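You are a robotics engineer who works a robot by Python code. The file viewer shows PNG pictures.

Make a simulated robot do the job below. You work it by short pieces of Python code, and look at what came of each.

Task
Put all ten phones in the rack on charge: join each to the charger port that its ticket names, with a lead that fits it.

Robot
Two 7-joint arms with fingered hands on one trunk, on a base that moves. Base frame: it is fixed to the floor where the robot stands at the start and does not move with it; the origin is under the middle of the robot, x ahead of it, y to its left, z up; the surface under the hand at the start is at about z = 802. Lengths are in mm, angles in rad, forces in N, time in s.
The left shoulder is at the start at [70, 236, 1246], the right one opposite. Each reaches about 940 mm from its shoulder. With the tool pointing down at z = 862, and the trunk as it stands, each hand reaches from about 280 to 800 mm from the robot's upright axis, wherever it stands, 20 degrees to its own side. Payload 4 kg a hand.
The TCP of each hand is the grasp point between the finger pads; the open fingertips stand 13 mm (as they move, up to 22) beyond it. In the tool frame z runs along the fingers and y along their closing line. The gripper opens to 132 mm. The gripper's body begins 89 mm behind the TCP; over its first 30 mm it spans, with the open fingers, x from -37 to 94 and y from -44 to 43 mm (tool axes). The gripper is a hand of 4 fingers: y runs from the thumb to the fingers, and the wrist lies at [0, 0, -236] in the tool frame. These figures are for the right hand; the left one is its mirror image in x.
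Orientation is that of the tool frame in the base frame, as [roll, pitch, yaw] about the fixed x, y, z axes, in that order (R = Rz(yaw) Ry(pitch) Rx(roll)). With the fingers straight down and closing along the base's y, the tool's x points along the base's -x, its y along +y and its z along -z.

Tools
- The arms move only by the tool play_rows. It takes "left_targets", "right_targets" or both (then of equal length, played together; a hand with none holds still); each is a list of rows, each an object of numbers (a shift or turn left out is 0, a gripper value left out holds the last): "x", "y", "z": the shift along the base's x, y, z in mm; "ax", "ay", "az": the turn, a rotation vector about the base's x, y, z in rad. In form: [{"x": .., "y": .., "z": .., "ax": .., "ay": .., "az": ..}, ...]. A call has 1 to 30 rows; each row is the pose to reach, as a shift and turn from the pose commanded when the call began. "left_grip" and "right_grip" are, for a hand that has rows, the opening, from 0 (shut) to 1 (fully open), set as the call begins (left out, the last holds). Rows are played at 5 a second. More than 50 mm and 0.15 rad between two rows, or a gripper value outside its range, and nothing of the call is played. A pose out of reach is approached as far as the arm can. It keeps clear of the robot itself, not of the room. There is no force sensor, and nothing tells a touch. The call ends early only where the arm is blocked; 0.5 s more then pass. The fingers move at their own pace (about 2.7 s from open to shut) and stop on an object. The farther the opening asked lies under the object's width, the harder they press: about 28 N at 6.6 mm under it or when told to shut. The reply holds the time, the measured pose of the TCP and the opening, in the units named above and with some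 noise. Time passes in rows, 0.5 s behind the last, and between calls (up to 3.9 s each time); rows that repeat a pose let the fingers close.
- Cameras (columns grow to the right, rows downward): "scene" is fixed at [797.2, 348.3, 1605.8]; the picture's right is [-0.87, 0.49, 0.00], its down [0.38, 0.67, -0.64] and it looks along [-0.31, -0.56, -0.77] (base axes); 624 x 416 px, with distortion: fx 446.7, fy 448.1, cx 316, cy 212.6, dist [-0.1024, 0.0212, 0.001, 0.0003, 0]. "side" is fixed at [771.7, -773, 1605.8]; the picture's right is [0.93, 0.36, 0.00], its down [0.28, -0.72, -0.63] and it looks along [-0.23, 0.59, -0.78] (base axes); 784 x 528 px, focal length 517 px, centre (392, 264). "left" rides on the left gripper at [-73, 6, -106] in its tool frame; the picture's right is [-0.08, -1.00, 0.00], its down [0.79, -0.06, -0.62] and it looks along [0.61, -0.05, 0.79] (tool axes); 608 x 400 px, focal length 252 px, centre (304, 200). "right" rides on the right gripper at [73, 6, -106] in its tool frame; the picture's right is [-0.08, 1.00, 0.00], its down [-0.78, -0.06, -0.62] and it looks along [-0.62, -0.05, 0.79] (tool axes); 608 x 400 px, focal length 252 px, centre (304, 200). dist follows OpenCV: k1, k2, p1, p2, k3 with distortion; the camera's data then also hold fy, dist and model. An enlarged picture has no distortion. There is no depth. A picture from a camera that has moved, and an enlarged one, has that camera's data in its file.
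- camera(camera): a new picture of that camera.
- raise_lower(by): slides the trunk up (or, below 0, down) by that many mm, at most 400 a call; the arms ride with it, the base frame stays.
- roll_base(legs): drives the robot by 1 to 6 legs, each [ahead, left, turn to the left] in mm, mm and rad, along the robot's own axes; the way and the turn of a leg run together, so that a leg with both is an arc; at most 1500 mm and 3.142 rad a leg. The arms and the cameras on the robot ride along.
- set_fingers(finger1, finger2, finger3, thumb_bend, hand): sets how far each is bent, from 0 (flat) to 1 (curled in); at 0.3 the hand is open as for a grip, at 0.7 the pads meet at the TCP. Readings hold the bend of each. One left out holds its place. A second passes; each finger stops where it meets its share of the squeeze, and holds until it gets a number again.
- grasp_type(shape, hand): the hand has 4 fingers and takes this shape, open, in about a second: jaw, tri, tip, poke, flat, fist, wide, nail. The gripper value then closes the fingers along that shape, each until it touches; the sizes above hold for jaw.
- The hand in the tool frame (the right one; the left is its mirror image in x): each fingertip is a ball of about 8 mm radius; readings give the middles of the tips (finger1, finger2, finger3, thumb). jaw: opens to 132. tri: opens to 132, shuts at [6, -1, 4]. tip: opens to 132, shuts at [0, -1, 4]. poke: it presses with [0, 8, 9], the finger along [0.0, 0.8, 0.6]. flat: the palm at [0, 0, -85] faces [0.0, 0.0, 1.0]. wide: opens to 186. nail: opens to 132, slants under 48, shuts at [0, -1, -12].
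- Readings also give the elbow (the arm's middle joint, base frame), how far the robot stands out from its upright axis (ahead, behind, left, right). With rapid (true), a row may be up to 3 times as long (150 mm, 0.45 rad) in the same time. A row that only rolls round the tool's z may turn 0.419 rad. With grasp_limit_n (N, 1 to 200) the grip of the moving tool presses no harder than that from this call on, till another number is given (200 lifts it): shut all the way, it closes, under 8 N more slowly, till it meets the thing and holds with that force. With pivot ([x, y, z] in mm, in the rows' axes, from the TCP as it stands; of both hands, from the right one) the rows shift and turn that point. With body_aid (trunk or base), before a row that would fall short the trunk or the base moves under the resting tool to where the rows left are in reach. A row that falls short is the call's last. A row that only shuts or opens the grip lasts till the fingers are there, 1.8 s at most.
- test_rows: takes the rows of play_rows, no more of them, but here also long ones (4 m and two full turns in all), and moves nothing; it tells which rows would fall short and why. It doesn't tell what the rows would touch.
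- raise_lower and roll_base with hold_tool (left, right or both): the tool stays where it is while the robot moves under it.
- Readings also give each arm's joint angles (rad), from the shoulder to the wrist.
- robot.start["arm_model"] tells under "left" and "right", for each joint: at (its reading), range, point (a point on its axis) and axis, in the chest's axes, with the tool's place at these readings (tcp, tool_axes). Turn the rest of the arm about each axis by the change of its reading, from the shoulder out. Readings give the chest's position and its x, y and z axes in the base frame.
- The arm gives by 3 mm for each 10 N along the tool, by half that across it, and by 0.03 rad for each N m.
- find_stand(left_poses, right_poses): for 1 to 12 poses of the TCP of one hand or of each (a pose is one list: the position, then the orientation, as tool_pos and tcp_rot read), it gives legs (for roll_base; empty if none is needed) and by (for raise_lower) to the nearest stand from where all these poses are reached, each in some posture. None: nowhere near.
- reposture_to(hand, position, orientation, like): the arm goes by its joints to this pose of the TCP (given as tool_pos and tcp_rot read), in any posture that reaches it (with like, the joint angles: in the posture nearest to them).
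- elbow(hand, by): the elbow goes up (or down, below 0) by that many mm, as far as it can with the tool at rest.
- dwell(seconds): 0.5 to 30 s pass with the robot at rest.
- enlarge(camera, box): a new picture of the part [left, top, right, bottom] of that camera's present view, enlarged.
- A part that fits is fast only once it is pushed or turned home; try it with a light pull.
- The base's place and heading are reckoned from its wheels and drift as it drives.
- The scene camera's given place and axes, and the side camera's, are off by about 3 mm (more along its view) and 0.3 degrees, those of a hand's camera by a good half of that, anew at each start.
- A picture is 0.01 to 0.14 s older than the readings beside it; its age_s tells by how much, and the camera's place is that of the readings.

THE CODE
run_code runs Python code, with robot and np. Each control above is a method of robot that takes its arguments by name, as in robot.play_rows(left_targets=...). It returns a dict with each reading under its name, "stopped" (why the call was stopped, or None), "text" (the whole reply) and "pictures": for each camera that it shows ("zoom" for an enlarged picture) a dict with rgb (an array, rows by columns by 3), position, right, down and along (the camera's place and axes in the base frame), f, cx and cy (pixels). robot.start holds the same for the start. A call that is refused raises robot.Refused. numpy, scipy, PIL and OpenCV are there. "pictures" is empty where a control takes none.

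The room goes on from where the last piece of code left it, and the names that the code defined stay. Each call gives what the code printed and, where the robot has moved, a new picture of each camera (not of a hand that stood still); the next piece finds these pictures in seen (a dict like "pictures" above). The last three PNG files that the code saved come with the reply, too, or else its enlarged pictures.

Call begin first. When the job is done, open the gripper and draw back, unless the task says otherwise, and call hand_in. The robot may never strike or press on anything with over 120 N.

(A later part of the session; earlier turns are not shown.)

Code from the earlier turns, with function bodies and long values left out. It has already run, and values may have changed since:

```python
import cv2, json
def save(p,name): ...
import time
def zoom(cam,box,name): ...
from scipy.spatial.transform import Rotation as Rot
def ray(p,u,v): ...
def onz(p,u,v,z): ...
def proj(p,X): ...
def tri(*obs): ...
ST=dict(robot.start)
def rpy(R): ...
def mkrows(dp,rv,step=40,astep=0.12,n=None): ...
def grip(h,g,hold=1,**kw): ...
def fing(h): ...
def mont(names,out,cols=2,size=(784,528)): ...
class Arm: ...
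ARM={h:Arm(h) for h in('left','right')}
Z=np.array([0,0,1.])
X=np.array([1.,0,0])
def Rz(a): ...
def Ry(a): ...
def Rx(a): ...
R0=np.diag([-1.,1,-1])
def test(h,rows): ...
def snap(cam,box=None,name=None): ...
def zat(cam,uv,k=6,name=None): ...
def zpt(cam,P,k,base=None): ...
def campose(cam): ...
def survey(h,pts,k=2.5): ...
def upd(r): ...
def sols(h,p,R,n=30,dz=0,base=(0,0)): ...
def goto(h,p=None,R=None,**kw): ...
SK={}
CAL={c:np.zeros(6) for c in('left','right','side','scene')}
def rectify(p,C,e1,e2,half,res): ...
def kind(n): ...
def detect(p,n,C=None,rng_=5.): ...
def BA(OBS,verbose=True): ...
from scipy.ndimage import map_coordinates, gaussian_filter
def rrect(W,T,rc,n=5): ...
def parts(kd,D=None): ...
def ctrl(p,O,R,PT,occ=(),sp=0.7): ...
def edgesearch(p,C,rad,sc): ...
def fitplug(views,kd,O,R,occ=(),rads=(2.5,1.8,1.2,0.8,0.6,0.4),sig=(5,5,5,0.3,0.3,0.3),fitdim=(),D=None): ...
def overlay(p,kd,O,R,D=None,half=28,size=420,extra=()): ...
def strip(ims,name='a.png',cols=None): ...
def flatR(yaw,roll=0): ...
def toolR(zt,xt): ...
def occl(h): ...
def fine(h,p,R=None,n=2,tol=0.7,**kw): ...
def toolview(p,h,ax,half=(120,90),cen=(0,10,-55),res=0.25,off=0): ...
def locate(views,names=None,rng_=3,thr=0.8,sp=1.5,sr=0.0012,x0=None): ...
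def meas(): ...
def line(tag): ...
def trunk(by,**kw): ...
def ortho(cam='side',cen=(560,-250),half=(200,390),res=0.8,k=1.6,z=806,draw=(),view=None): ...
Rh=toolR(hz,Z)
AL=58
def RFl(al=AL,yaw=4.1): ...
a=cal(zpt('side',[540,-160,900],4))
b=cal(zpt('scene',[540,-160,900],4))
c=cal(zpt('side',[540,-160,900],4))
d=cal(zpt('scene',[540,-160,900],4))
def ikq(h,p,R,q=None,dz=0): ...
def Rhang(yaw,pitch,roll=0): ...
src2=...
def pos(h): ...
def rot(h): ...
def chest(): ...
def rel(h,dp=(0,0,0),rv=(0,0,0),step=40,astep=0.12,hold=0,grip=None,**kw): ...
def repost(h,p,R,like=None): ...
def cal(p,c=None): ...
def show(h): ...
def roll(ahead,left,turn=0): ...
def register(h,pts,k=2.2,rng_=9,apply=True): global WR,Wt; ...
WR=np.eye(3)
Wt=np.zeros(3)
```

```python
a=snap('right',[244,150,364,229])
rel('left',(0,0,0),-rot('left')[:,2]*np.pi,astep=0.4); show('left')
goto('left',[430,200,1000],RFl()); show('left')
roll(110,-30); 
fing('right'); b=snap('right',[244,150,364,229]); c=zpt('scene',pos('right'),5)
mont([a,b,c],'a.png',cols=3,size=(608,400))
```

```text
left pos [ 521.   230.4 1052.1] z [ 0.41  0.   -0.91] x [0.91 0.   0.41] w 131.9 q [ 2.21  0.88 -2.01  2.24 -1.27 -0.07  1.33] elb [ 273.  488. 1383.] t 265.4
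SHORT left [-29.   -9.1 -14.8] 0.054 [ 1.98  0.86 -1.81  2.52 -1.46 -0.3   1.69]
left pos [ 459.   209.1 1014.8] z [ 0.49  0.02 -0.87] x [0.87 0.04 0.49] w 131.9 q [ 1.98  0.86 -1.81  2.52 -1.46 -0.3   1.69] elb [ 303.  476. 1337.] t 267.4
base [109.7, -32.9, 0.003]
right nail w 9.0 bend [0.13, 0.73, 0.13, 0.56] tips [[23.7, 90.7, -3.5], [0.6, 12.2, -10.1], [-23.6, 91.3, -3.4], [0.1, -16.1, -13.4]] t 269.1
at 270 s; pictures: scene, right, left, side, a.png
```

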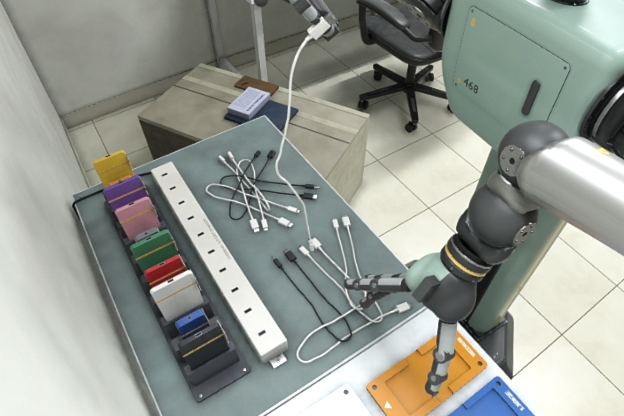

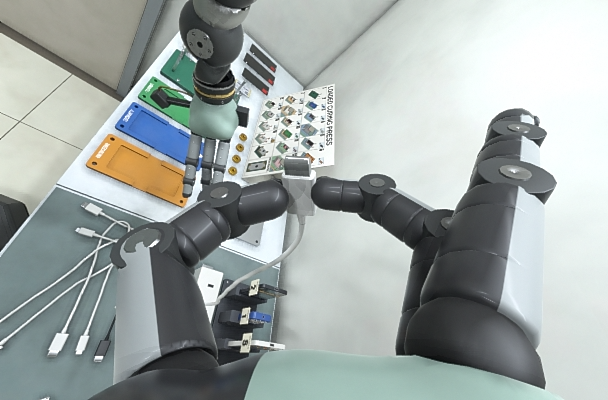

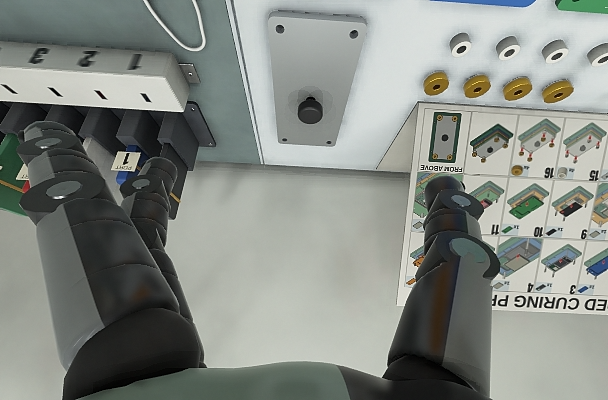

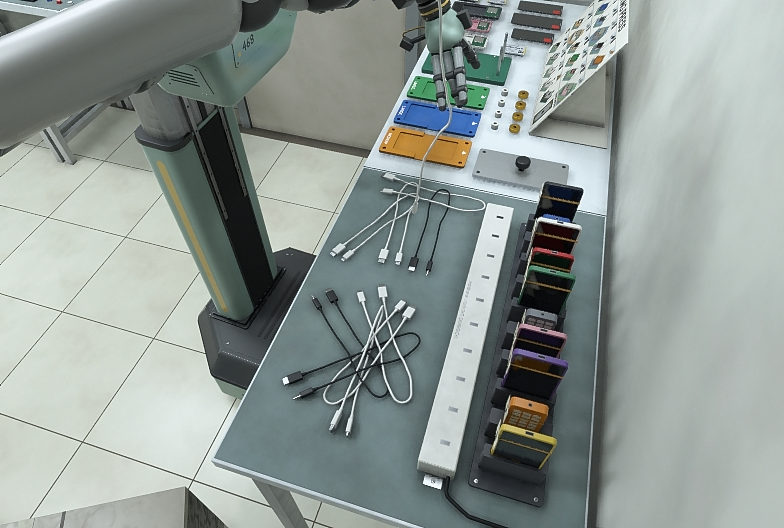

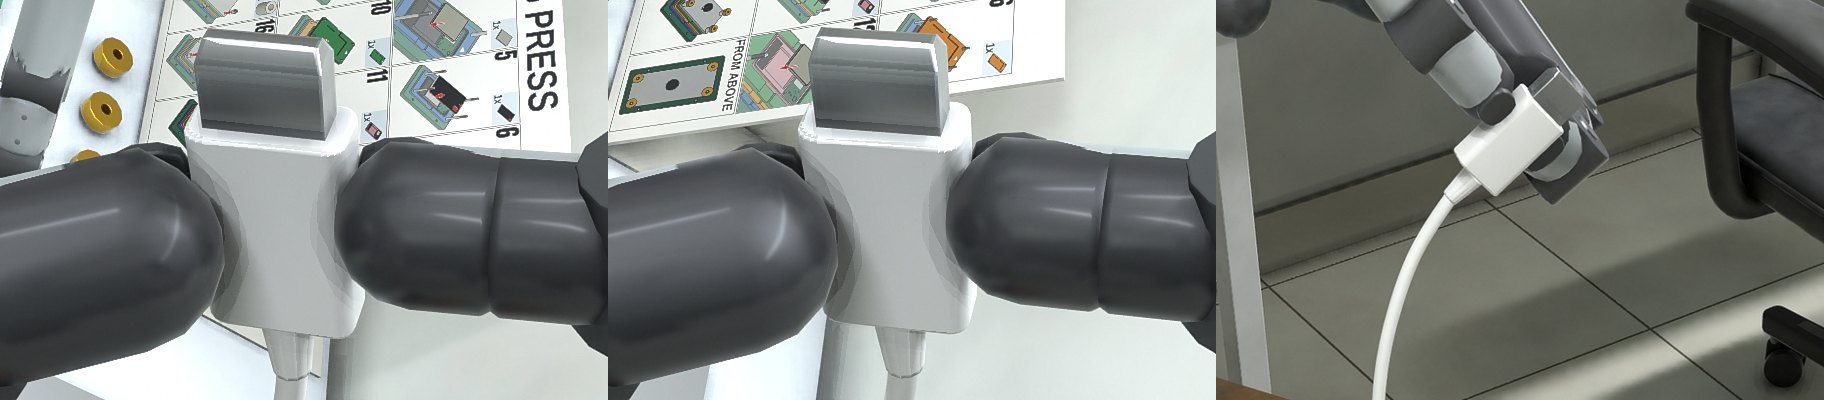

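```python
goto('right',[600,-70,1345],Rhang(85,10,-35),step=15,astep=0.07); show('right'); fing('right')
grip('left',0.3,hold=9)
upd(robot.dwell(seconds=1))
a=cal(zpt('side',[615,-70,905],5)); b=cal(zpt('scene',[615,-70,905],5))
mont([a,b],'a.png',size=(784,528))
```

```text
right pos [ 598.9  -68.6 1345.7] z [ 0.08  0.98 -0.17] x [-0.56  0.19  0.8 ] w 9.1 q [ 2.26  1.11 -1.96  2.06 -0.03  0.63  2.86] elb [ 328. -562. 1352.] t 273.7
right nail w 9.1 bend [0.13, 0.73, 0.13, 0.56] tips [[23.7, 90.7, -3.5], [-0.2, 11.4, -10.3], [-23.6, 91.3, -3.4], [-0.6, -16.3, -12.2]] t 273.7
at 279 s; pictures: scene, right, left, side, a.png
```

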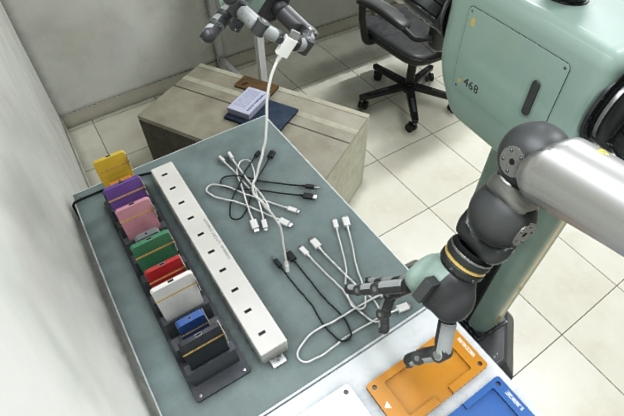

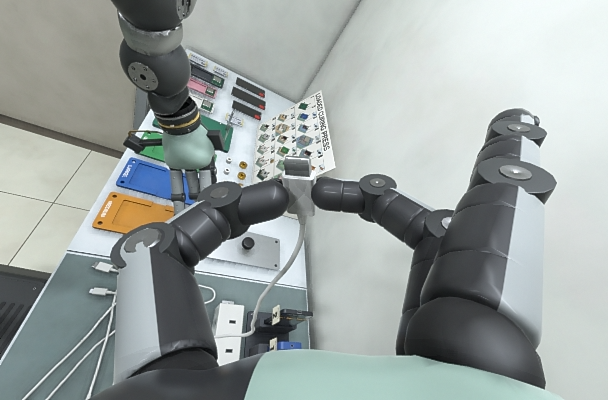

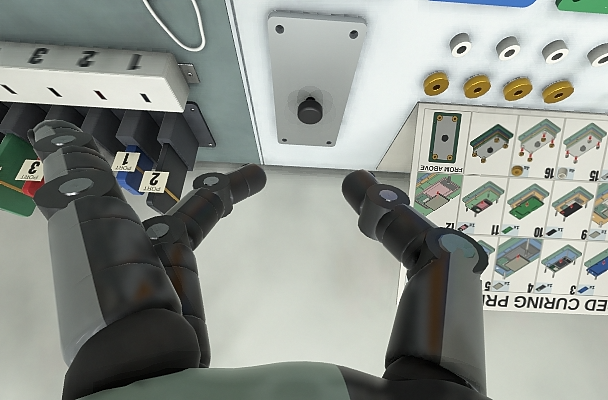

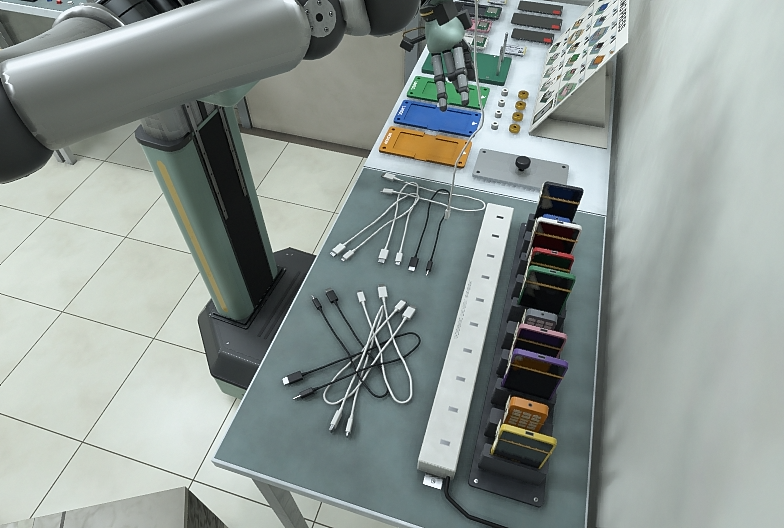

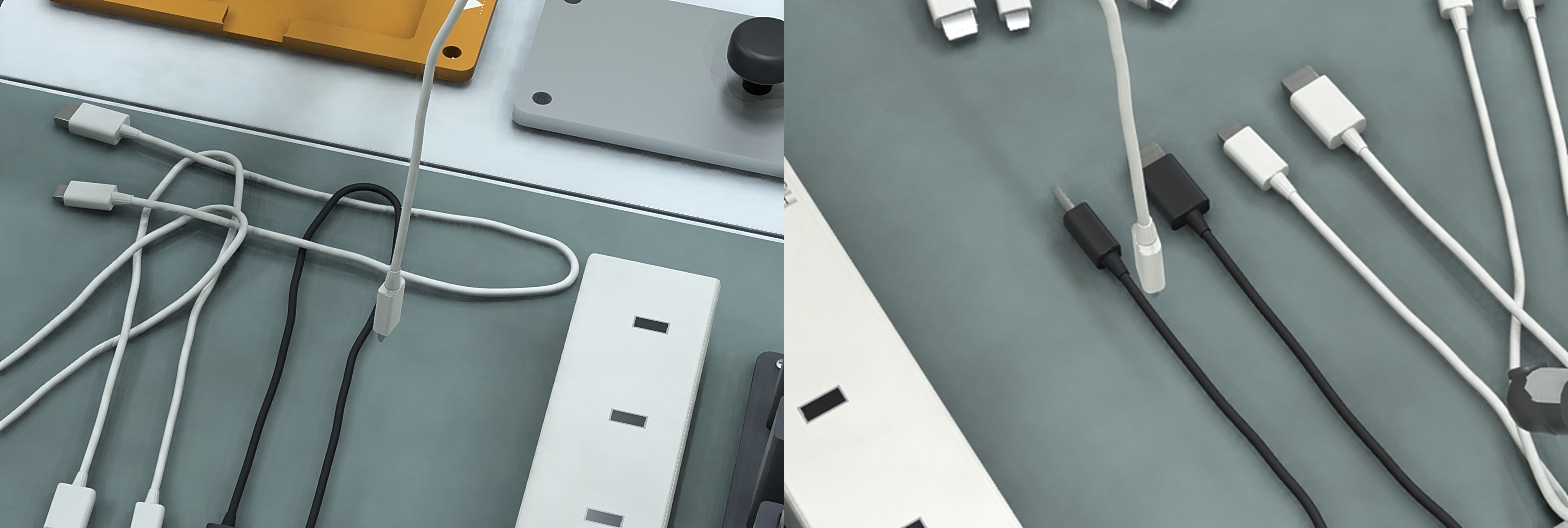

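```python
def downR(tw):
    """plug pointing down, width direction at yaw tw"""
    w=Rz(tw)@X; return np.c_[-Z,w,np.cross(-Z,w)]
def wyaw(R): return (np.degrees(np.arctan2(R[1,1],R[0,1]))+90)%180-90
def fithang(vs,kd,O,tws=range(0,180,30),occ=(),rads=(3,2,1.5,1,0.7,0.5,0.4),sig=(4,4,4,0.06,0.06,0.5),R=None):
    best=None
    for tw in tws:
        Oo,Rr,inf=fitplug(vs,kd,O,downR(tw) if R is None else Rot.from_rotvec(R[:,0]*np.radians(tw)).as_matrix()@R,occ=occ,rads=rads,sig=sig); s=np.mean([q[1] for q in inf['q']])
        if best is None or s>best[0]: best=(s,Oo,Rr,inf)
    print('hang',best[1],'axis',best[2][:,0],'wyaw',round(wyaw(best[2]),1),best[3]['q']); return best[1],best[2]
Pt,e=tri((a,393,272),(b,361*624/784,218*416/528)); print(Pt,e)
OC,RC=fithang([a,b],'C',Pt-[0,0,31]); ims=[overlay(p,'C',OC,RC) for p in(a,b)]
upd(robot.dwell(seconds=0.7))
a=cal(zpt('side',OC,8)); b=cal(zpt('scene',OC,8))
OC,RC=fithang([a,b],'C',OC); ims+=[overlay(p,'C',OC,RC) for p in(a,b)]
strip(ims)
```

```text
[618.89 -80.28 912.23] [0.49, 0.49]
hang [618.75 -79.48 882.88] axis [-0.02 -0.01 -1.  ] wyaw 78.7 [(78, 0.81), (67, 0.91)]
hang [618.77 -79.44 882.85] axis [-0.02 -0.02 -1.  ] wyaw 78.6 [(78, 0.85), (67, 0.87)]
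at 280 s; pictures: scene, side, a.png
```

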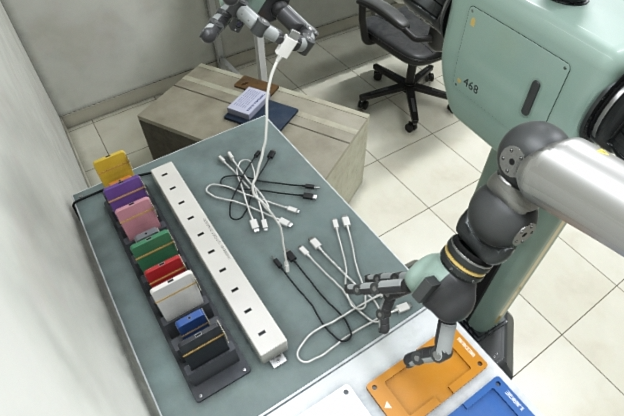

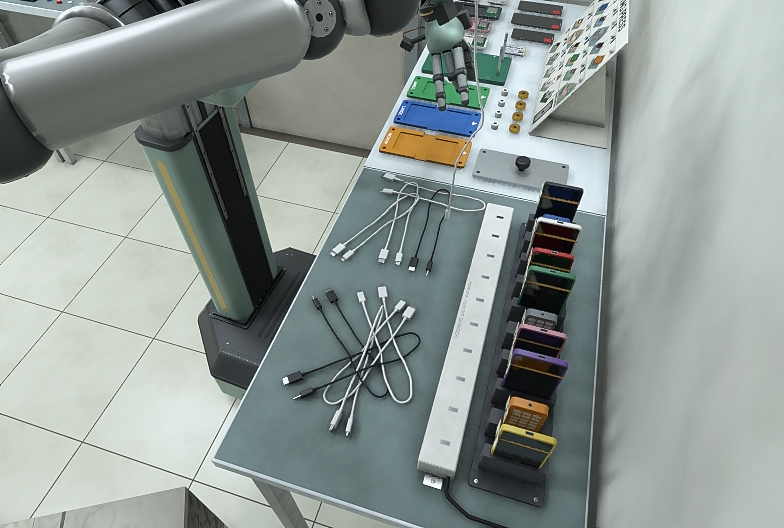

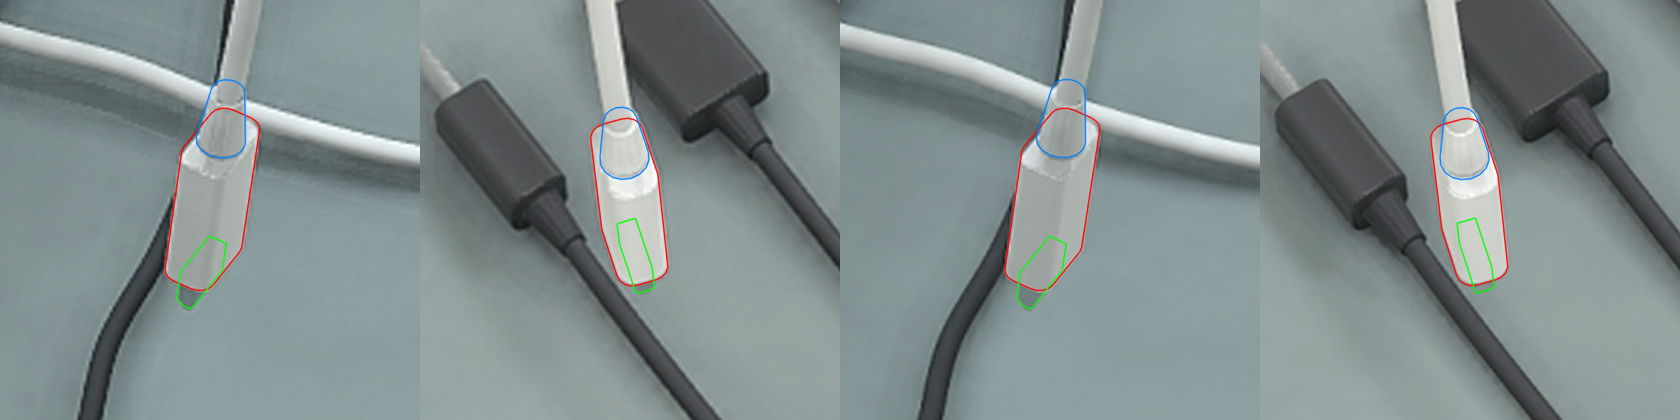

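```python
vs=register('left',[SK[2]],k=3)
PIN=np.array([0,-0.5,4.8])
def Fgrasp(h,R,yaw_hint,al=AL):
    """tool orientation for a flipped thickness pinch of a plug with axes R, leaning from the side opposite to yaw_hint"""
    a=R[:,0]; w=R[:,1]*np.sign(R[:,1]@(Rz(yaw_hint)@X)); s,c=np.sin(np.radians(al)),np.cos(np.radians(al))
    zt=s*a+c*w; cam=c*a-s*w
    return toolR(zt,cam if h=='right' else -cam)
Rg=Fgrasp('left',RC,-100); G=OC-15*RC[:,0]; hz=Rg[:,2]*[1,1,0]; hz/=np.linalg.norm(hz)
print(ikq('left',G,Rg))
goto('left',[620,90,960],RFl(AL,-50)); show('left')
fine('left',G-55*hz-Rg@PIN,Rg); show('left'); fing('left')
a=cal(zpt('left',OC,4))
O,R=fithang([a],'C',OC,tws=[0],R=RC,occ=occl('left'),sig=(2,2,2,0.03,0.03,0.1))
strip([overlay(a,'C',OC,RC),overlay(a,'C',O,R)])
```

```text
register [-3.81  1.96  0.91] [ 0.5  0.  -0.3] 0.06 [1, 2, 3, 4]
(array([ 1.42,  0.43, -1.61,  1.58, -1.01,  0.22, -0.6 ]), np.float64(0.0), 0.46, array([ 502.,  326., 1196.]))
left pos [618.9  88.7 960.7] z [ 0.34 -0.4  -0.85] x [ 0.54 -0.65  0.53] w 40.4 q [ 1.75  0.95 -1.83  2.21 -0.89 -0.18  0.32] elb [ 404.  470. 1273.] t 282.0
left pos [632.4 -25.6 900.5] z [-0.12 -0.53 -0.84] x [-0.16 -0.82  0.54] w 40.4 q [ 1.63  0.53 -1.92  1.65 -0.78  0.37 -0.56] elb [ 497.  355. 1256.] t 285.5
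left tip w 40.4 bend [0.01, 0.58, 0.01, 0.57] tips [[-22.2, 102.7, -11.2], [-0.3, 26.6, 5.5], [22.5, 102.1, -12.1], [-0.8, -30.1, 3.1]] t 285.5
hang [621.21 -79.55 882.03] axis [-0.   -0.02 -1.  ] wyaw 77.0 [(104, 0.89)]
at 286 s; pictures: scene, left, side, a.png
```

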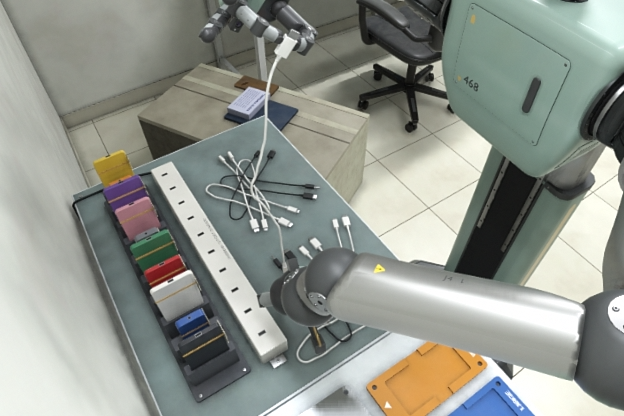

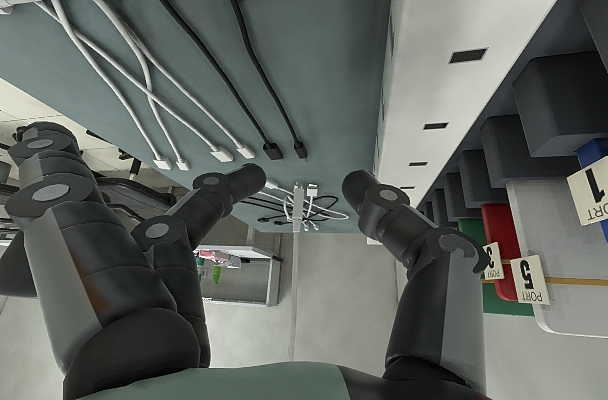

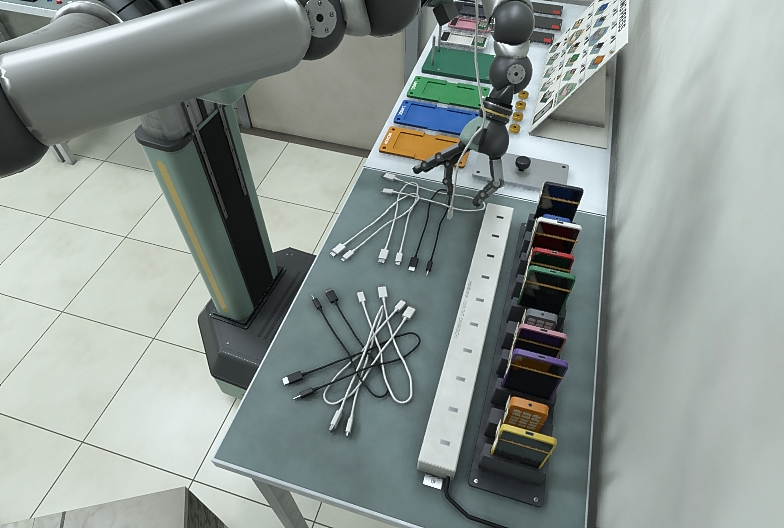

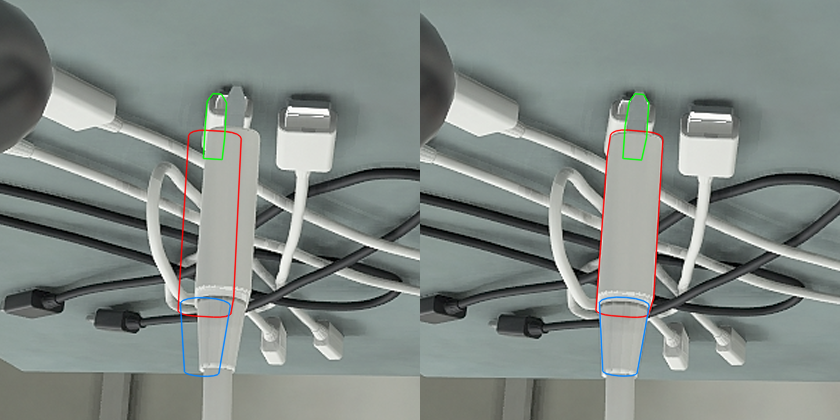

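```python
b=cal(zpt('side',OC,8))
OC,RC=fithang([b],'C',OC,tws=[0],R=RC,sig=(2,1,1,0.02,0.02,0.1))
G=OC-15*RC[:,0]
fine('left',G-Rg@PIN,Rg,step=15); show('left')
a=cal(zpt('left',OC-10*RC[:,0],4)); b=cal(zpt('side',OC,8))
O,R=fithang([a,b],'C',OC,tws=[0],R=RC,occ=occl('left'),sig=(2,2,2,0.03,0.03,0.1))
print('pinch in plug frame',R.T@(pos('left')+rot('left')@PIN-O))
strip([overlay(a,'C',O,R),overlay(b,'C',O,R)])
```

```text
hang [618.54 -80.02 882.29] axis [-0.02 -0.01 -1.  ] wyaw 78.2 [(82, 0.16)]
left pos [619.3 -77.4 900.2] z [-0.12 -0.54 -0.84] x [-0.16 -0.82  0.55] w 40.4 q [ 1.6   0.43 -1.88  1.64 -0.77  0.31 -0.48] elb [ 508.  325. 1251.] t 288.0
hang [619.97 -81.83 882.97] axis [-0.03 -0.   -1.  ] wyaw 69.6 [(105, 0.56), (84, 0.23)]
pinch in plug frame [-13.19   1.25  -1.69]
at 288 s; pictures: scene, left, side, a.png
```

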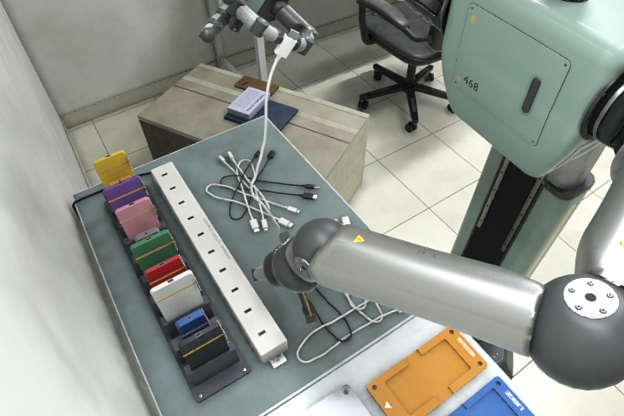

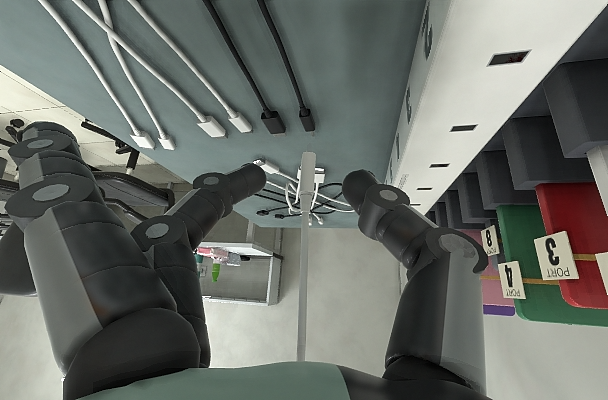

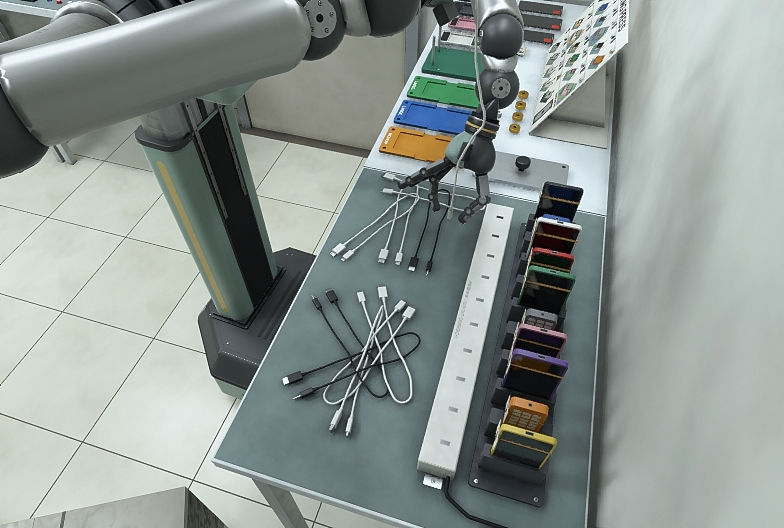

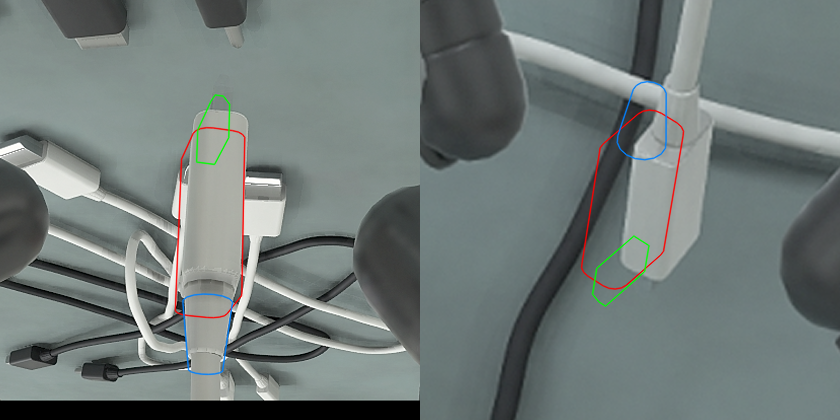

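```python
src3=r'''
def coarse(p,kd,O,R,occ=(),rad=8):
    C,sc=ctrl(p,O,R,parts(kd),occ,sp=0.9)
    if len(C)<8: return None
    if 'gc' not in p:
        g=gaussian_filter(np.sqrt(p['rgb'].astype(np.float32)),(max(0.7,0.2*sc),)*2+(0,))
        p['gc']=(np.gradient(g,axis=1)*sc,np.gradient(g,axis=0)*sc)
    gx,gy=p['gc']; H,W=gx.shape[:2]; st=max(1,0.3*sc)
    d=np.arange(-rad*sc,rad*sc+.01,st); du,dv=[q.ravel() for q in np.meshgrid(d,d)]
    u=np.clip(np.rint(C[None,:,4]+du[:,None]),0,W-1).astype(int); v=np.clip(np.rint(C[None,:,5]+dv[:,None]),0,H-1).astype(int)
    nx,ny=C[None,:,6,None],C[None,:,7,None]
    a=np.linalg.norm(gx[v,u]*nx+gy[v,u]*ny,axis=2); b=np.linalg.norm(gx[v,u]*ny-gy[v,u]*nx,axis=2)
    s=np.tanh(np.maximum(a-1.5*b,0)/2.0).mean(1)*(1-0.15*(du**2+dv**2)/(rad*sc)**2)
    j=s.argmax(); return proj(p,O)+[du[j],dv[j]],float(s[j])
def shifted(p,d):
    q=dict(p); q['position']=p['position']+d; return q
def fitmv(vs,kd,O,R,occ=(),rad=8,so=1.0,sig=(3,3,3,0.06,0.06,0.3),rads=(1.5,1.0,0.7,0.5,0.35),sp=5.):
    """first view is the reference; the others may each be off by about so mm. Returns O,R,score,views(shifted)"""
    O=np.array(O,float); vs=list(vs)
    if rad:
        ob=[(p,coarse(p,kd,O,R,occ,rad)) for p in vs]
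        for p in vs: edgesearch(p,np.array([[0,0,0,0,20,20,1,0.]]),2,2)
        A=np.eye(3)/sp**2; b=O/sp**2; rs=[]
        for i,(p,c) in enumerate(ob):
            if c is None: rs.append(None); continue
            o,d=ray(p,*c[0]); M=np.eye(3)-np.outer(d,d); w=1/0.1**2 if i==0 else 1/max(so,0.1)**2; A=A+w*M; b=b+w*M@o; rs.append((o,M))
        O=np.linalg.solve(A,b)
        if so>0.15: vs=[p if (i==0 or r is None) else shifted(p,r[1]@(O-r[0])) for i,(p,r) in enumerate(zip(vs,rs))]
    O,R,inf=fitplug(vs,kd,O,R,occ=occ,rads=rads[:2],sig=sig)
    if so>0.15:
        for i in range(1,len(vs)):
            try:
                O2,_,_=fitplug([vs[i]],kd,O,R,occ=occ,rads=rads[1:3],sig=(1,1,1,1e-4,1e-4,1e-4)); d=O-vs[i]['position']; d/=np.linalg.norm(d); e=O-O2; vs[i]=shifted(vs[i],e-d*(e@d))
            except Exception: pass
    O,R,inf=fitplug(vs,kd,O,R,occ=occ,rads=rads[2:],sig=sig)
    return O,R,inf['q'],vs
def fittw(vs,kd,O,R,tws=(0,),**kw):
    best=None
    for tw in tws:
        try: o=fitmv(vs,kd,O,Rot.from_rotvec(R[:,0]*np.radians(tw)).as_matrix()@R,**kw)
        except Exception as e: print('fit failed',e); continue
        s=np.mean([q[1] for q in o[2]])
        if best is None or s>best[0]: best=(s,o)
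    O,R,q,v2=best[1]
    print('fit',O,'axis',R[:,0].round(3),'wyaw',round(wyaw(R),1),q,'offs',[round(float(np.linalg.norm(a['position']-b['position'])),1) for a,b in zip(vs,v2)][1:])
    return O,R,[overlay(p,kd,O,R) for p in v2]
'''
open('fit3.py','w').write(src3); exec(src3)
t0=time.time()
O,R,ims=fittw([a,b],'C',OC,RC,occ=occl('left')); print(time.time()-t0)
print('pinch in plug frame',R.T@(pos('left')+rot('left')@PIN-O))
strip(ims)
```

```text
fit [621.2  -78.27 883.31] axis [-0.01  0.   -1.  ] wyaw 77.3 [(103, 0.78), (76, 0.83)] offs [2.8]
0.7681267261505127
pinch in plug frame [-12.87  -2.13  -1.6 ]
at 288 s; pictures: a.png
```

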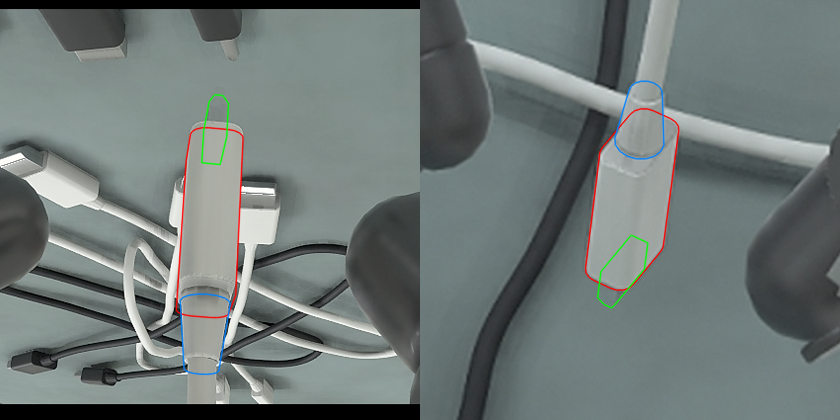

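```python
OC,RC=O,R
rel('left',RC@np.array([-1.5,2.1,1.0]),hold=1)
grip('left',0.13,hold=5)
a=cal(zpt('left',OC-10*RC[:,0],4)); b=cal(zpt('side',OC,8))
O,R,ims=fittw([a,b],'C',OC,RC,occ=occl('left'),so=2); print('pinch in plug frame',R.T@(pos('left')+rot('left')@PIN-O))
grip('left',0.0,hold=8,grasp_limit_n=20); fing('left')
upd(robot.dwell(seconds=0.7)); fing('left')
a=cal(zpt('left',OC-10*RC[:,0],5)); b=cal(zpt('side',OC,8))
O,R,i2=fittw([a,b],'C',O,R,occ=occl('left'),so=2); print('pinch in plug frame',R.T@(pos('left')+rot('left')@PIN-O))
print('plug axes in tool',rot('left').T@R)
strip(ims+i2)
```

```text
fit [622.51 -88.66 886.42] axis [-0.08  0.   -1.  ] wyaw 70.4 [(94, 0.62), (78, 0.54)] offs [3.8]
pinch in plug frame [-13.91   9.9   -6.68]
left tip w 3.6 bend [0.25, 0.71, 0.24, 0.69] tips [[-23.2, 78.6, 4.2], [-0.4, 5.8, 4.2], [22.7, 80.1, 2.9], [0.2, -8.0, 2.0]] t 295.6
left tip w 3.6 bend [0.25, 0.71, 0.24, 0.69] tips [[-23.2, 78.6, 4.2], [-0.4, 5.8, 4.2], [22.7, 80.1, 2.9], [0.2, -8.0, 2.0]] t 296.6
fit [623.03 -86.73 894.51] axis [-0.09  0.04 -0.99] wyaw 72.6 [(19, 0.42), (63, 0.49)] offs [6.4]
pinch in plug frame [-5.43  8.61 -5.66]
plug axes in tool [[-0.57 -0.82  0.04]
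 [ 0.08 -0.1  -0.99]
 [ 0.82 -0.56  0.13]]
at 297 s; pictures: scene, left, side, a.png
```

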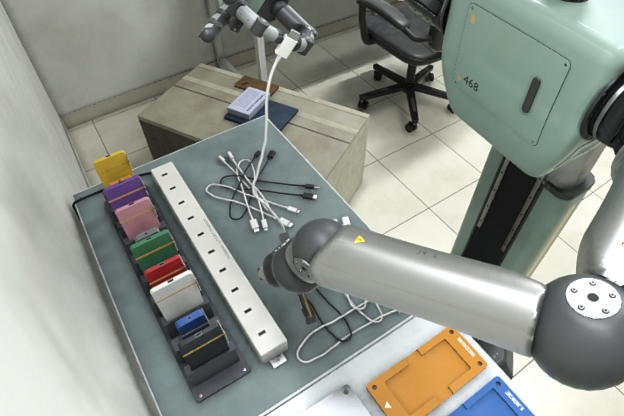

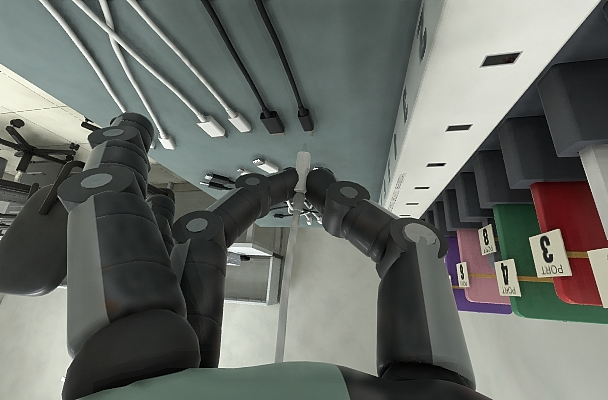

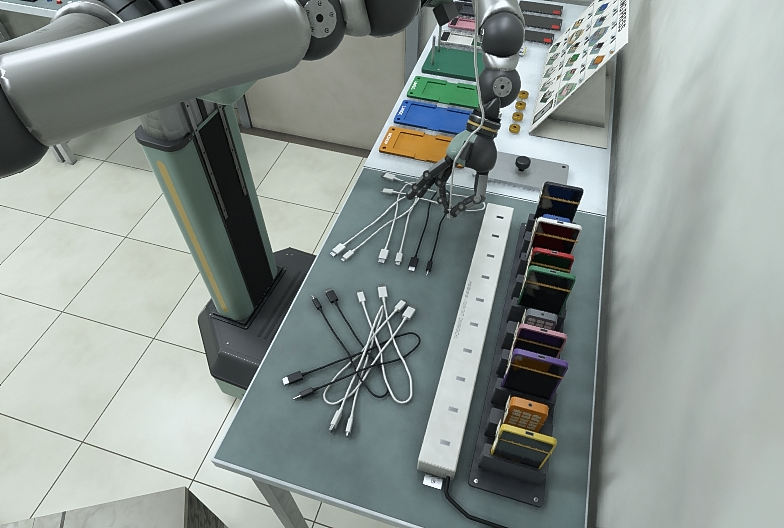

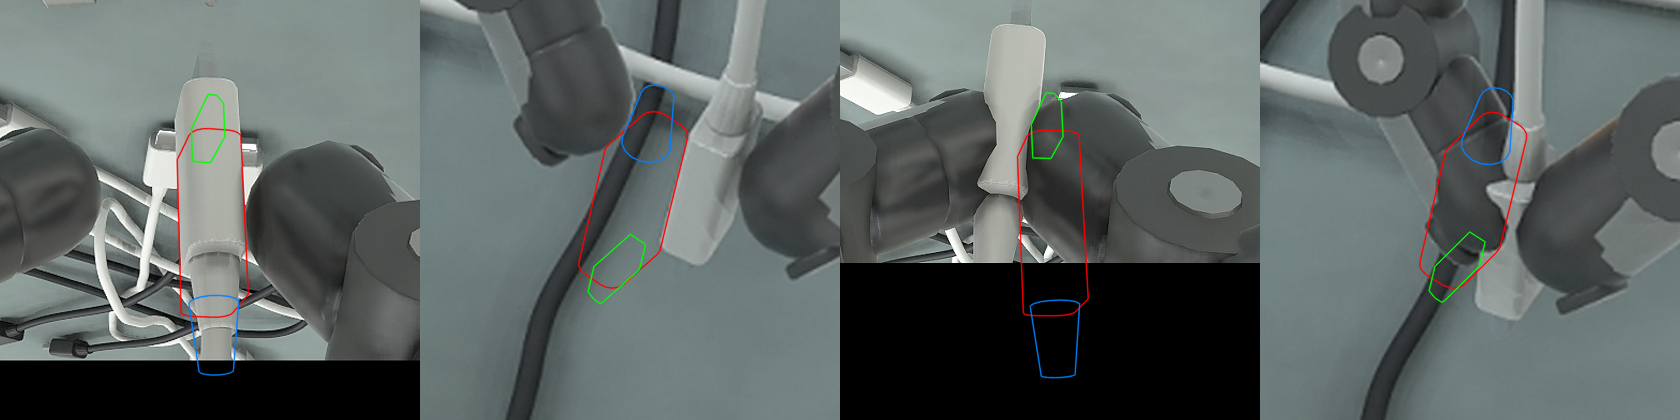

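```python
upd(robot.set_fingers(finger1=0.0,finger3=0.0,hand='left')); fing('left')
upd(robot.dwell(seconds=0.7)); fing('left'); fing('right')
def pinchc(h):
    T=np.array(ST[h+'_fingertips']); d=T[1]-T[3]; d/=np.linalg.norm(d)
    return ((T[1]-8*d)+(T[3]+9.3*d))/2,d
def inhand0(h,al=AL,s=15):
    c,d=pinchc(h); c[0]=0; sg=1 if h=='right' else -1
    a=np.array([sg*np.cos(np.radians(al)),0,np.sin(np.radians(al))]); t=np.array([0,1.,0]); w=np.cross(t,a)
    return pos(h)+rot(h)@(c+s*a),rot(h)@np.c_[a,w,t]
O0,R0p=inhand0('left')
a=cal(zpt('left',O0-8*R0p[:,0],5)); b=cal(zpt('side',O0-8*R0p[:,0],9))
O,R,ims=fittw([a,b],'C',O0,R0p,occ=occl('left'),so=2,rad=4,sp=2.5); print('pinch in plug frame',R.T@(pos('left')+rot('left')@PIN-O))
print('plug axes in tool',rot('left').T@R)
strip([overlay(a,'C',O0,R0p),overlay(b,'C',O0,R0p)]+ims)
```

```text
left fingers w 99.4 bend [0.01, 0.71, 0.02, 0.69] tips [[-23.7, 102.8, -12.7], [-0.4, 5.8, 4.2], [23.1, 100.7, -10.3], [0.2, -8.0, 2.0]] t 297.6
left fingers w 100.5 bend [0.0, 0.71, 0.02, 0.69] tips [[-22.7, 103.1, -14.3], [-0.4, 5.8, 4.2], [23.1, 100.7, -10.3], [0.2, -8.0, 2.0]] t 298.3
right nail w 9.9 bend [0.13, 0.73, 0.13, 0.56] tips [[23.7, 90.7, -3.5], [0.2, 12.0, -10.7], [-23.6, 91.3, -3.4], [0.0, -15.8, -12.3]] t 298.3
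fit [619.49 -76.63 885.4 ] axis [ 0.01 -0.12 -0.99] wyaw 76.1 [(50, 0.9), (42, 0.21)] offs [2.5]
pinch in plug frame [-15.01   1.8   -1.92]
plug axes in tool [[-0.45  0.89 -0.06]
 [-0.05  0.04  1.  ]
 [ 0.89  0.45  0.03]]
at 298 s; pictures: scene, left, side, a.png
```

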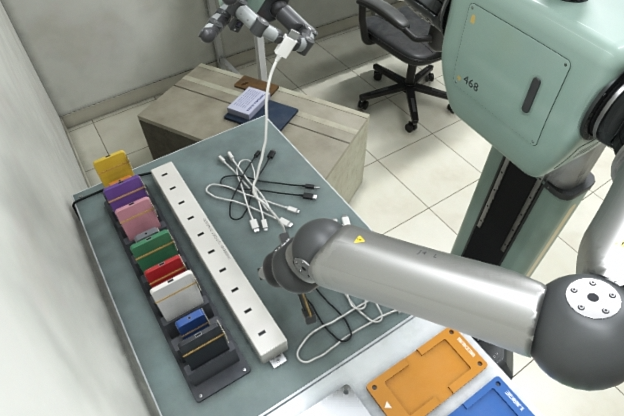

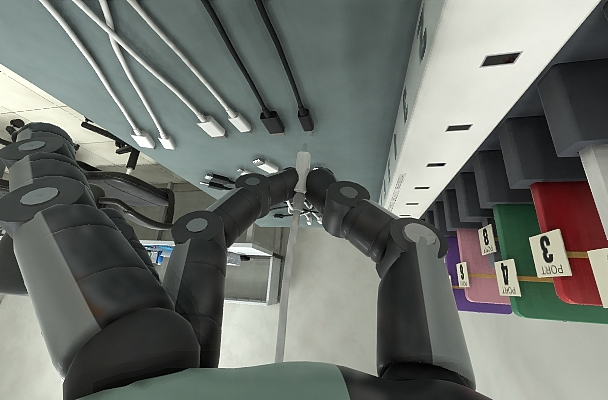

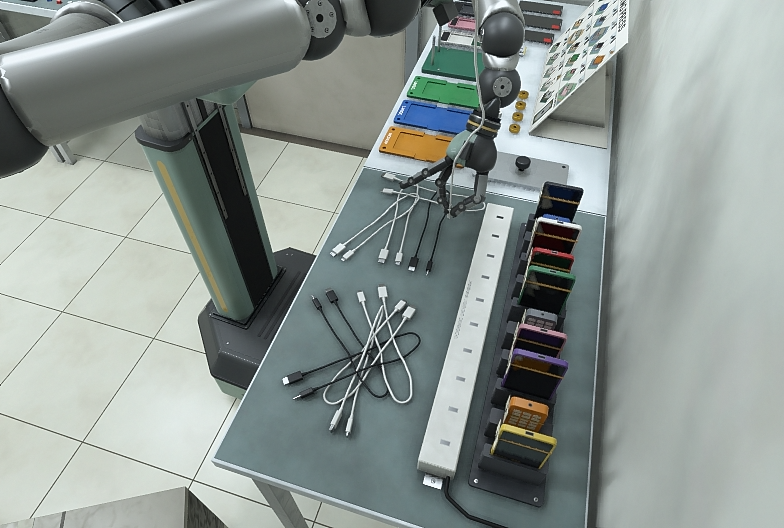

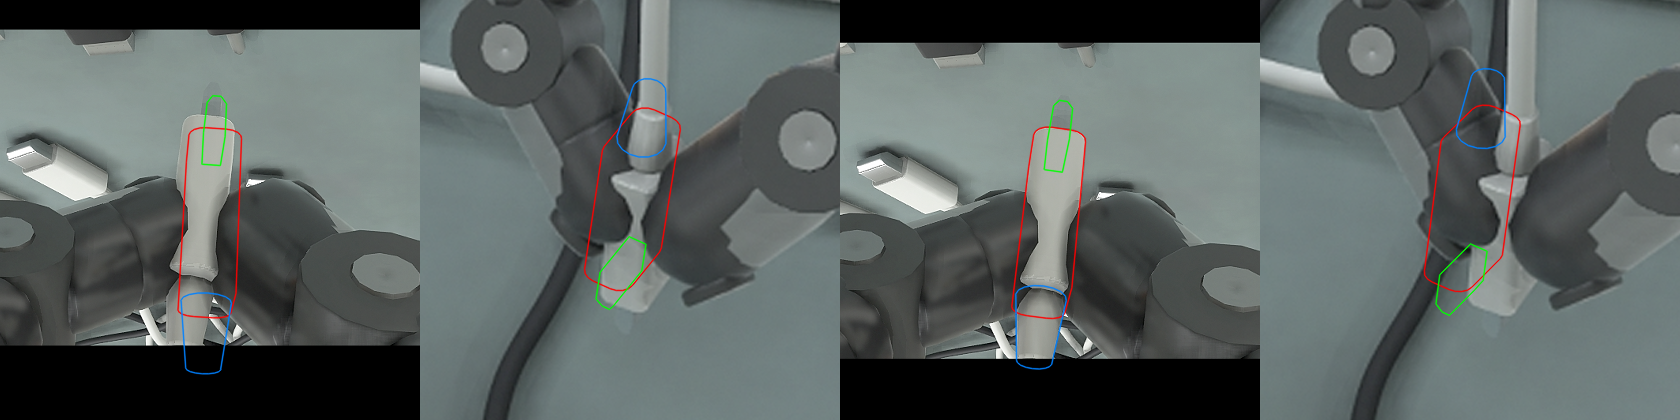

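```python
src4=r'''
def fixpose(h,vs,names=None,rng_=4,sp=3,sr=np.array([0.0012,0.0012,0.003]),quiet=False,thr=0.8):
    """vs: raw hand views at the present pose. Sets the world correction so that this pose is exact."""
    global WR,Wt
    cv_=[cal(v) for v in vs]
    x,e,ns,ap=locate(cv_,names=names,rng_=rng_,sp=sp,sr=sr,thr=thr)
    ok=len(set(ns))>=2 and e<0.4
    if not quiet or not ok: print('fixpose',x[:3],(x[3:]*1000).round(1),round(e,2),ns,'' if ok else 'NOT APPLIED')
    if ok:
        M=cv2.Rodrigues(np.array(x[3:]))[0]; c=cv_[0]['position']; WR=M@WR; Wt=M@(Wt-c)+c+x[:3]
    return ok
def level():
    """keep only yaw and horizontal shift of the correction"""
    global WR,Wt
    c=np.array([700,ST['robot x, y, heading'][1],900.]); cw=WR@c+Wt
    WR=Rz(np.degrees(np.arctan2(WR[1,0]-WR[0,1],2))); Wt=cw-WR@c; Wt[2]=0
def occl(h,r0=8.6):
    T=np.array(ST[h+'_fingertips']); o=[]
    for i,sg,r in((1,1,r0),(3,-1,r0+1.2)):
        for s in np.arange(0,41,5.): o.append((pos(h)+rot(h)@(T[i]+s*np.array([0,sg*0.7,-0.7])),r+s*0.07))
    return o
'''
open('fit4.py','w').write(src4); exec(src4)
w1=snap('left',[380,30,608,200]); w2=zpt('left',O0-8*R0p[:,0],4)
print(pos('left'))
fixpose('left',[w1],rng_=6); print(pos('left'),Wt)
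a=cal(w2); b=cal(zpt('side',O0-8*R0p[:,0],9))
O0,R0p=inhand0('left')
O,R,ims=fittw([a,b],'C',O0,R0p,occ=occl('left'),so=0.3,rad=4,sp=2.5); print('pinch in plug frame',R.T@(pos('left')+rot('left')@pinchc('left')[0]-O))
print('plug axes in tool',rot('left').T@R)
strip([overlay(a,'C',O0,R0p),overlay(b,'C',O0,R0p)]+ims)
```

```text
[620.83 -74.38 904.6 ]
fixpose [ 2.96  0.04 -0.67] [ 0.1 -0.   0.4] 0.04 [2, 3, 4, 5] 
[623.83 -74.35 903.92] [-0.84  1.96 -0.7 ]
fit [622.81 -76.64 884.1 ] axis [ 0.04 -0.01 -1.  ] wyaw 82.1 [(60, 0.88), (40, 0.57)] offs [0.2]
pinch in plug frame [-17.01  -0.67  -1.79]
plug axes in tool [[-0.55  0.84  0.02]
 [-0.06 -0.06  1.  ]
 [ 0.83  0.55  0.09]]
at 298 s; pictures: a.png
```

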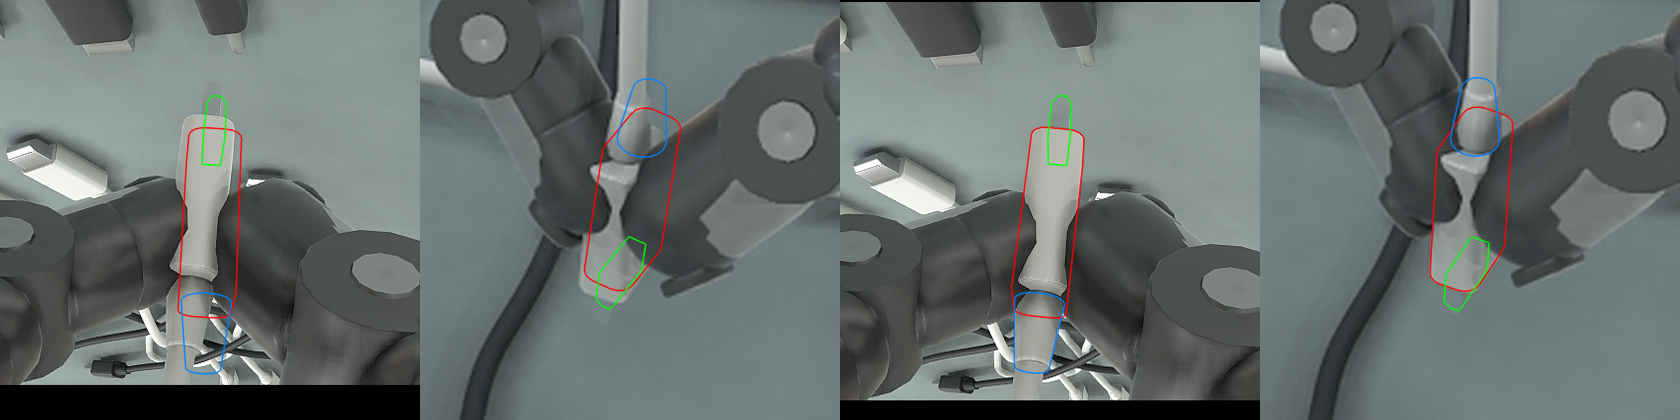

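```python
IH={}
def setih(h,kd,O,R): IH[h]=(kd,rot(h).T@(O-pos(h)),rot(h).T@R)
def plugw(h): kd,o,r=IH[h]; return pos(h)+rot(h)@o,rot(h)@r
setih('left','C',O,R); level()
for yaw in(-90,-60,-30):
    for p in([600,-30,1150],[600,-30,1330]):
        print(yaw,p,*ikq('left',p,RFl(AL,yaw)),'| trunk+100',*ikq('left',p,RFl(AL,yaw),dz=100))
def RFr(al=AL,yaw=4.1): return Rz(yaw)@Ry(-(90-al))@R0
for p in([600,-230,1150],[620,-130,950]):
    print(p,*ikq('right',p,Rhang(85,20,-70)),*ikq('right',p,Rhang(70,50,-110)))
print(*ikq('right',[716,-57,865],RFr(),q=[1.7,0.5,-2,1.4,-0.8,-0.2,0.6]))
```

```text
-90 [600, -30, 1150] [ 2.02  0.63 -1.64  1.9  -1.04  0.51 -0.05] 0.0 0.43 [ 452.  387. 1377.] | trunk+100 [ 1.77  0.65 -1.62  1.94 -1.02  0.3  -0.14] 0.0 0.45 [ 471.  393. 1407.]
-90 [600, -30, 1330] [ 2.41  0.49 -1.73  1.57 -1.11  0.94 -0.08] 0.0 0.35 [ 398.  345. 1486.] | trunk+100 [ 2.2   0.59 -1.66  1.79 -1.06  0.7  -0.03] 0.0 0.41 [ 430.  375. 1527.]
-60 [600, -30, 1150] [ 2.09  0.63 -1.63  2.1  -1.05  0.21  0.59] 0.0 0.41 [ 441.  389. 1395.] | trunk+100 [ 1.82  0.64 -1.63  2.15 -1.04 -0.05  0.5 ] 0.0 0.36 [ 469.  392. 1421.]
-60 [600, -30, 1330] [ 2.46  0.53 -1.65  1.77 -1.14  0.64  0.53] 0.0 0.32 [ 382.  358. 1492.] | trunk+100 [ 2.26  0.6  -1.63  1.99 -1.08  0.41  0.6 ] 0.0 0.39 [ 415.  381. 1542.]
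-30 [600, -30, 1150] [ 2.28  0.45 -1.76  2.17 -1.12  0.07  1.28] 0.0 0.34 [ 432.  332. 1458.] | trunk+100 [ 2.04  0.42 -1.81  2.23 -1.12 -0.22  1.28] 0.0 0.29 [ 478.  324. 1492.]
-30 [600, -30, 1330] [ 2.59  0.41 -1.7   1.84 -1.22  0.51  1.09] 0.0 0.24 [ 357.  320. 1529.] | trunk+100 [ 2.43  0.45 -1.71  2.06 -1.15  0.28  1.23] 0.0 0.31 [ 397.  334. 1593.]
[600, -230, 1150] [ 1.48  1.42 -1.4   1.95 -0.62  0.88  1.5 ] 0.0 0.56 [ 266. -601. 1248.] [ 2.    1.27 -1.6   2.1  -1.12  0.5   1.09] 0.0 0.35 [ 304. -584. 1305.]
[620, -130, 950] [ 1.04  1.1  -1.42  1.81 -0.43  0.59  1.24] 0.0 0.7 [ 343. -558. 1160.] [ 1.32  1.03 -1.46  2.07 -0.86  0.    0.97] 0.0 0.44 [ 381. -545. 1204.]
[ 1.48  0.32 -1.79  1.69 -1.15 -0.65  1.22] 0.0 0.32 [ 518. -344. 1211.]
at 298 s; pictures: none, as the robot has not moved
```

```python
goto('right',[610,-240,1200],Rhang(85,20,-70),step=20,astep=0.08); show('right')
goto('left',[600,-30,1150],RFl(AL,-80),step=20,astep=0.08); show('left'); fing('left')
a=zpt('scene',[600,-130,1120],2.2); b=zpt('side',[600,-130,1120],2.2)
goto('right',[610,-190,1000],Rhang(75,45,-110),step=20,astep=0.08); show('right'); fing('right')
goto('left',[600,-30,1300],RFl(AL,-80),step=20,astep=0.08); show('left')
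mont([a,b],'a.png')
```

```text
right pos [ 612.  -242.3 1198.2] z [ 0.09  0.94 -0.34] x [-0.92  0.2   0.33] w 9.9 q [ 2.28  1.38 -2.18  1.92 -0.45  0.96  1.67] elb [ 261. -603. 1296.] t 301.2
left pos [ 602.   -29.5 1149.9] z [ 0.09 -0.52 -0.85] x [ 0.15 -0.84  0.53] w 100.5 q [ 2.    0.66 -1.58  1.98 -1.06  0.39  0.15] elb [ 451.  392. 1370.] t 304.3
left fingers w 100.5 bend [0.0, 0.71, 0.01, 0.69] tips [[-22.7, 103.1, -14.3], [-0.4, 5.8, 4.2], [23.6, 101.5, -10.1], [0.2, -8.0, 2.0]] t 304.3
right pos [ 610.1 -190.6  997.9] z [ 0.19  0.68 -0.71] x [-0.97  0.01 -0.25] w 9.7 q [ 1.95  1.2  -2.12  2.1  -0.59  0.31  0.9 ] elb [ 328. -580. 1289.] t 308.0
right nail w 9.7 bend [0.13, 0.73, 0.13, 0.56] tips [[23.7, 90.7, -3.5], [0.2, 12.0, -10.7], [-23.6, 91.3, -3.4], [-0.3, -15.9, -12.6]] t 308.0
left pos [ 599.5  -29.6 1299. ] z [ 0.1  -0.52 -0.85] x [ 0.15 -0.84  0.53] w 100.5 q [ 2.25  0.56 -1.5   1.73 -1.24  0.68  0.11] elb [ 421.  366. 1450.] t 310.3
at 311 s; pictures: scene, right, left, side, a.png
```

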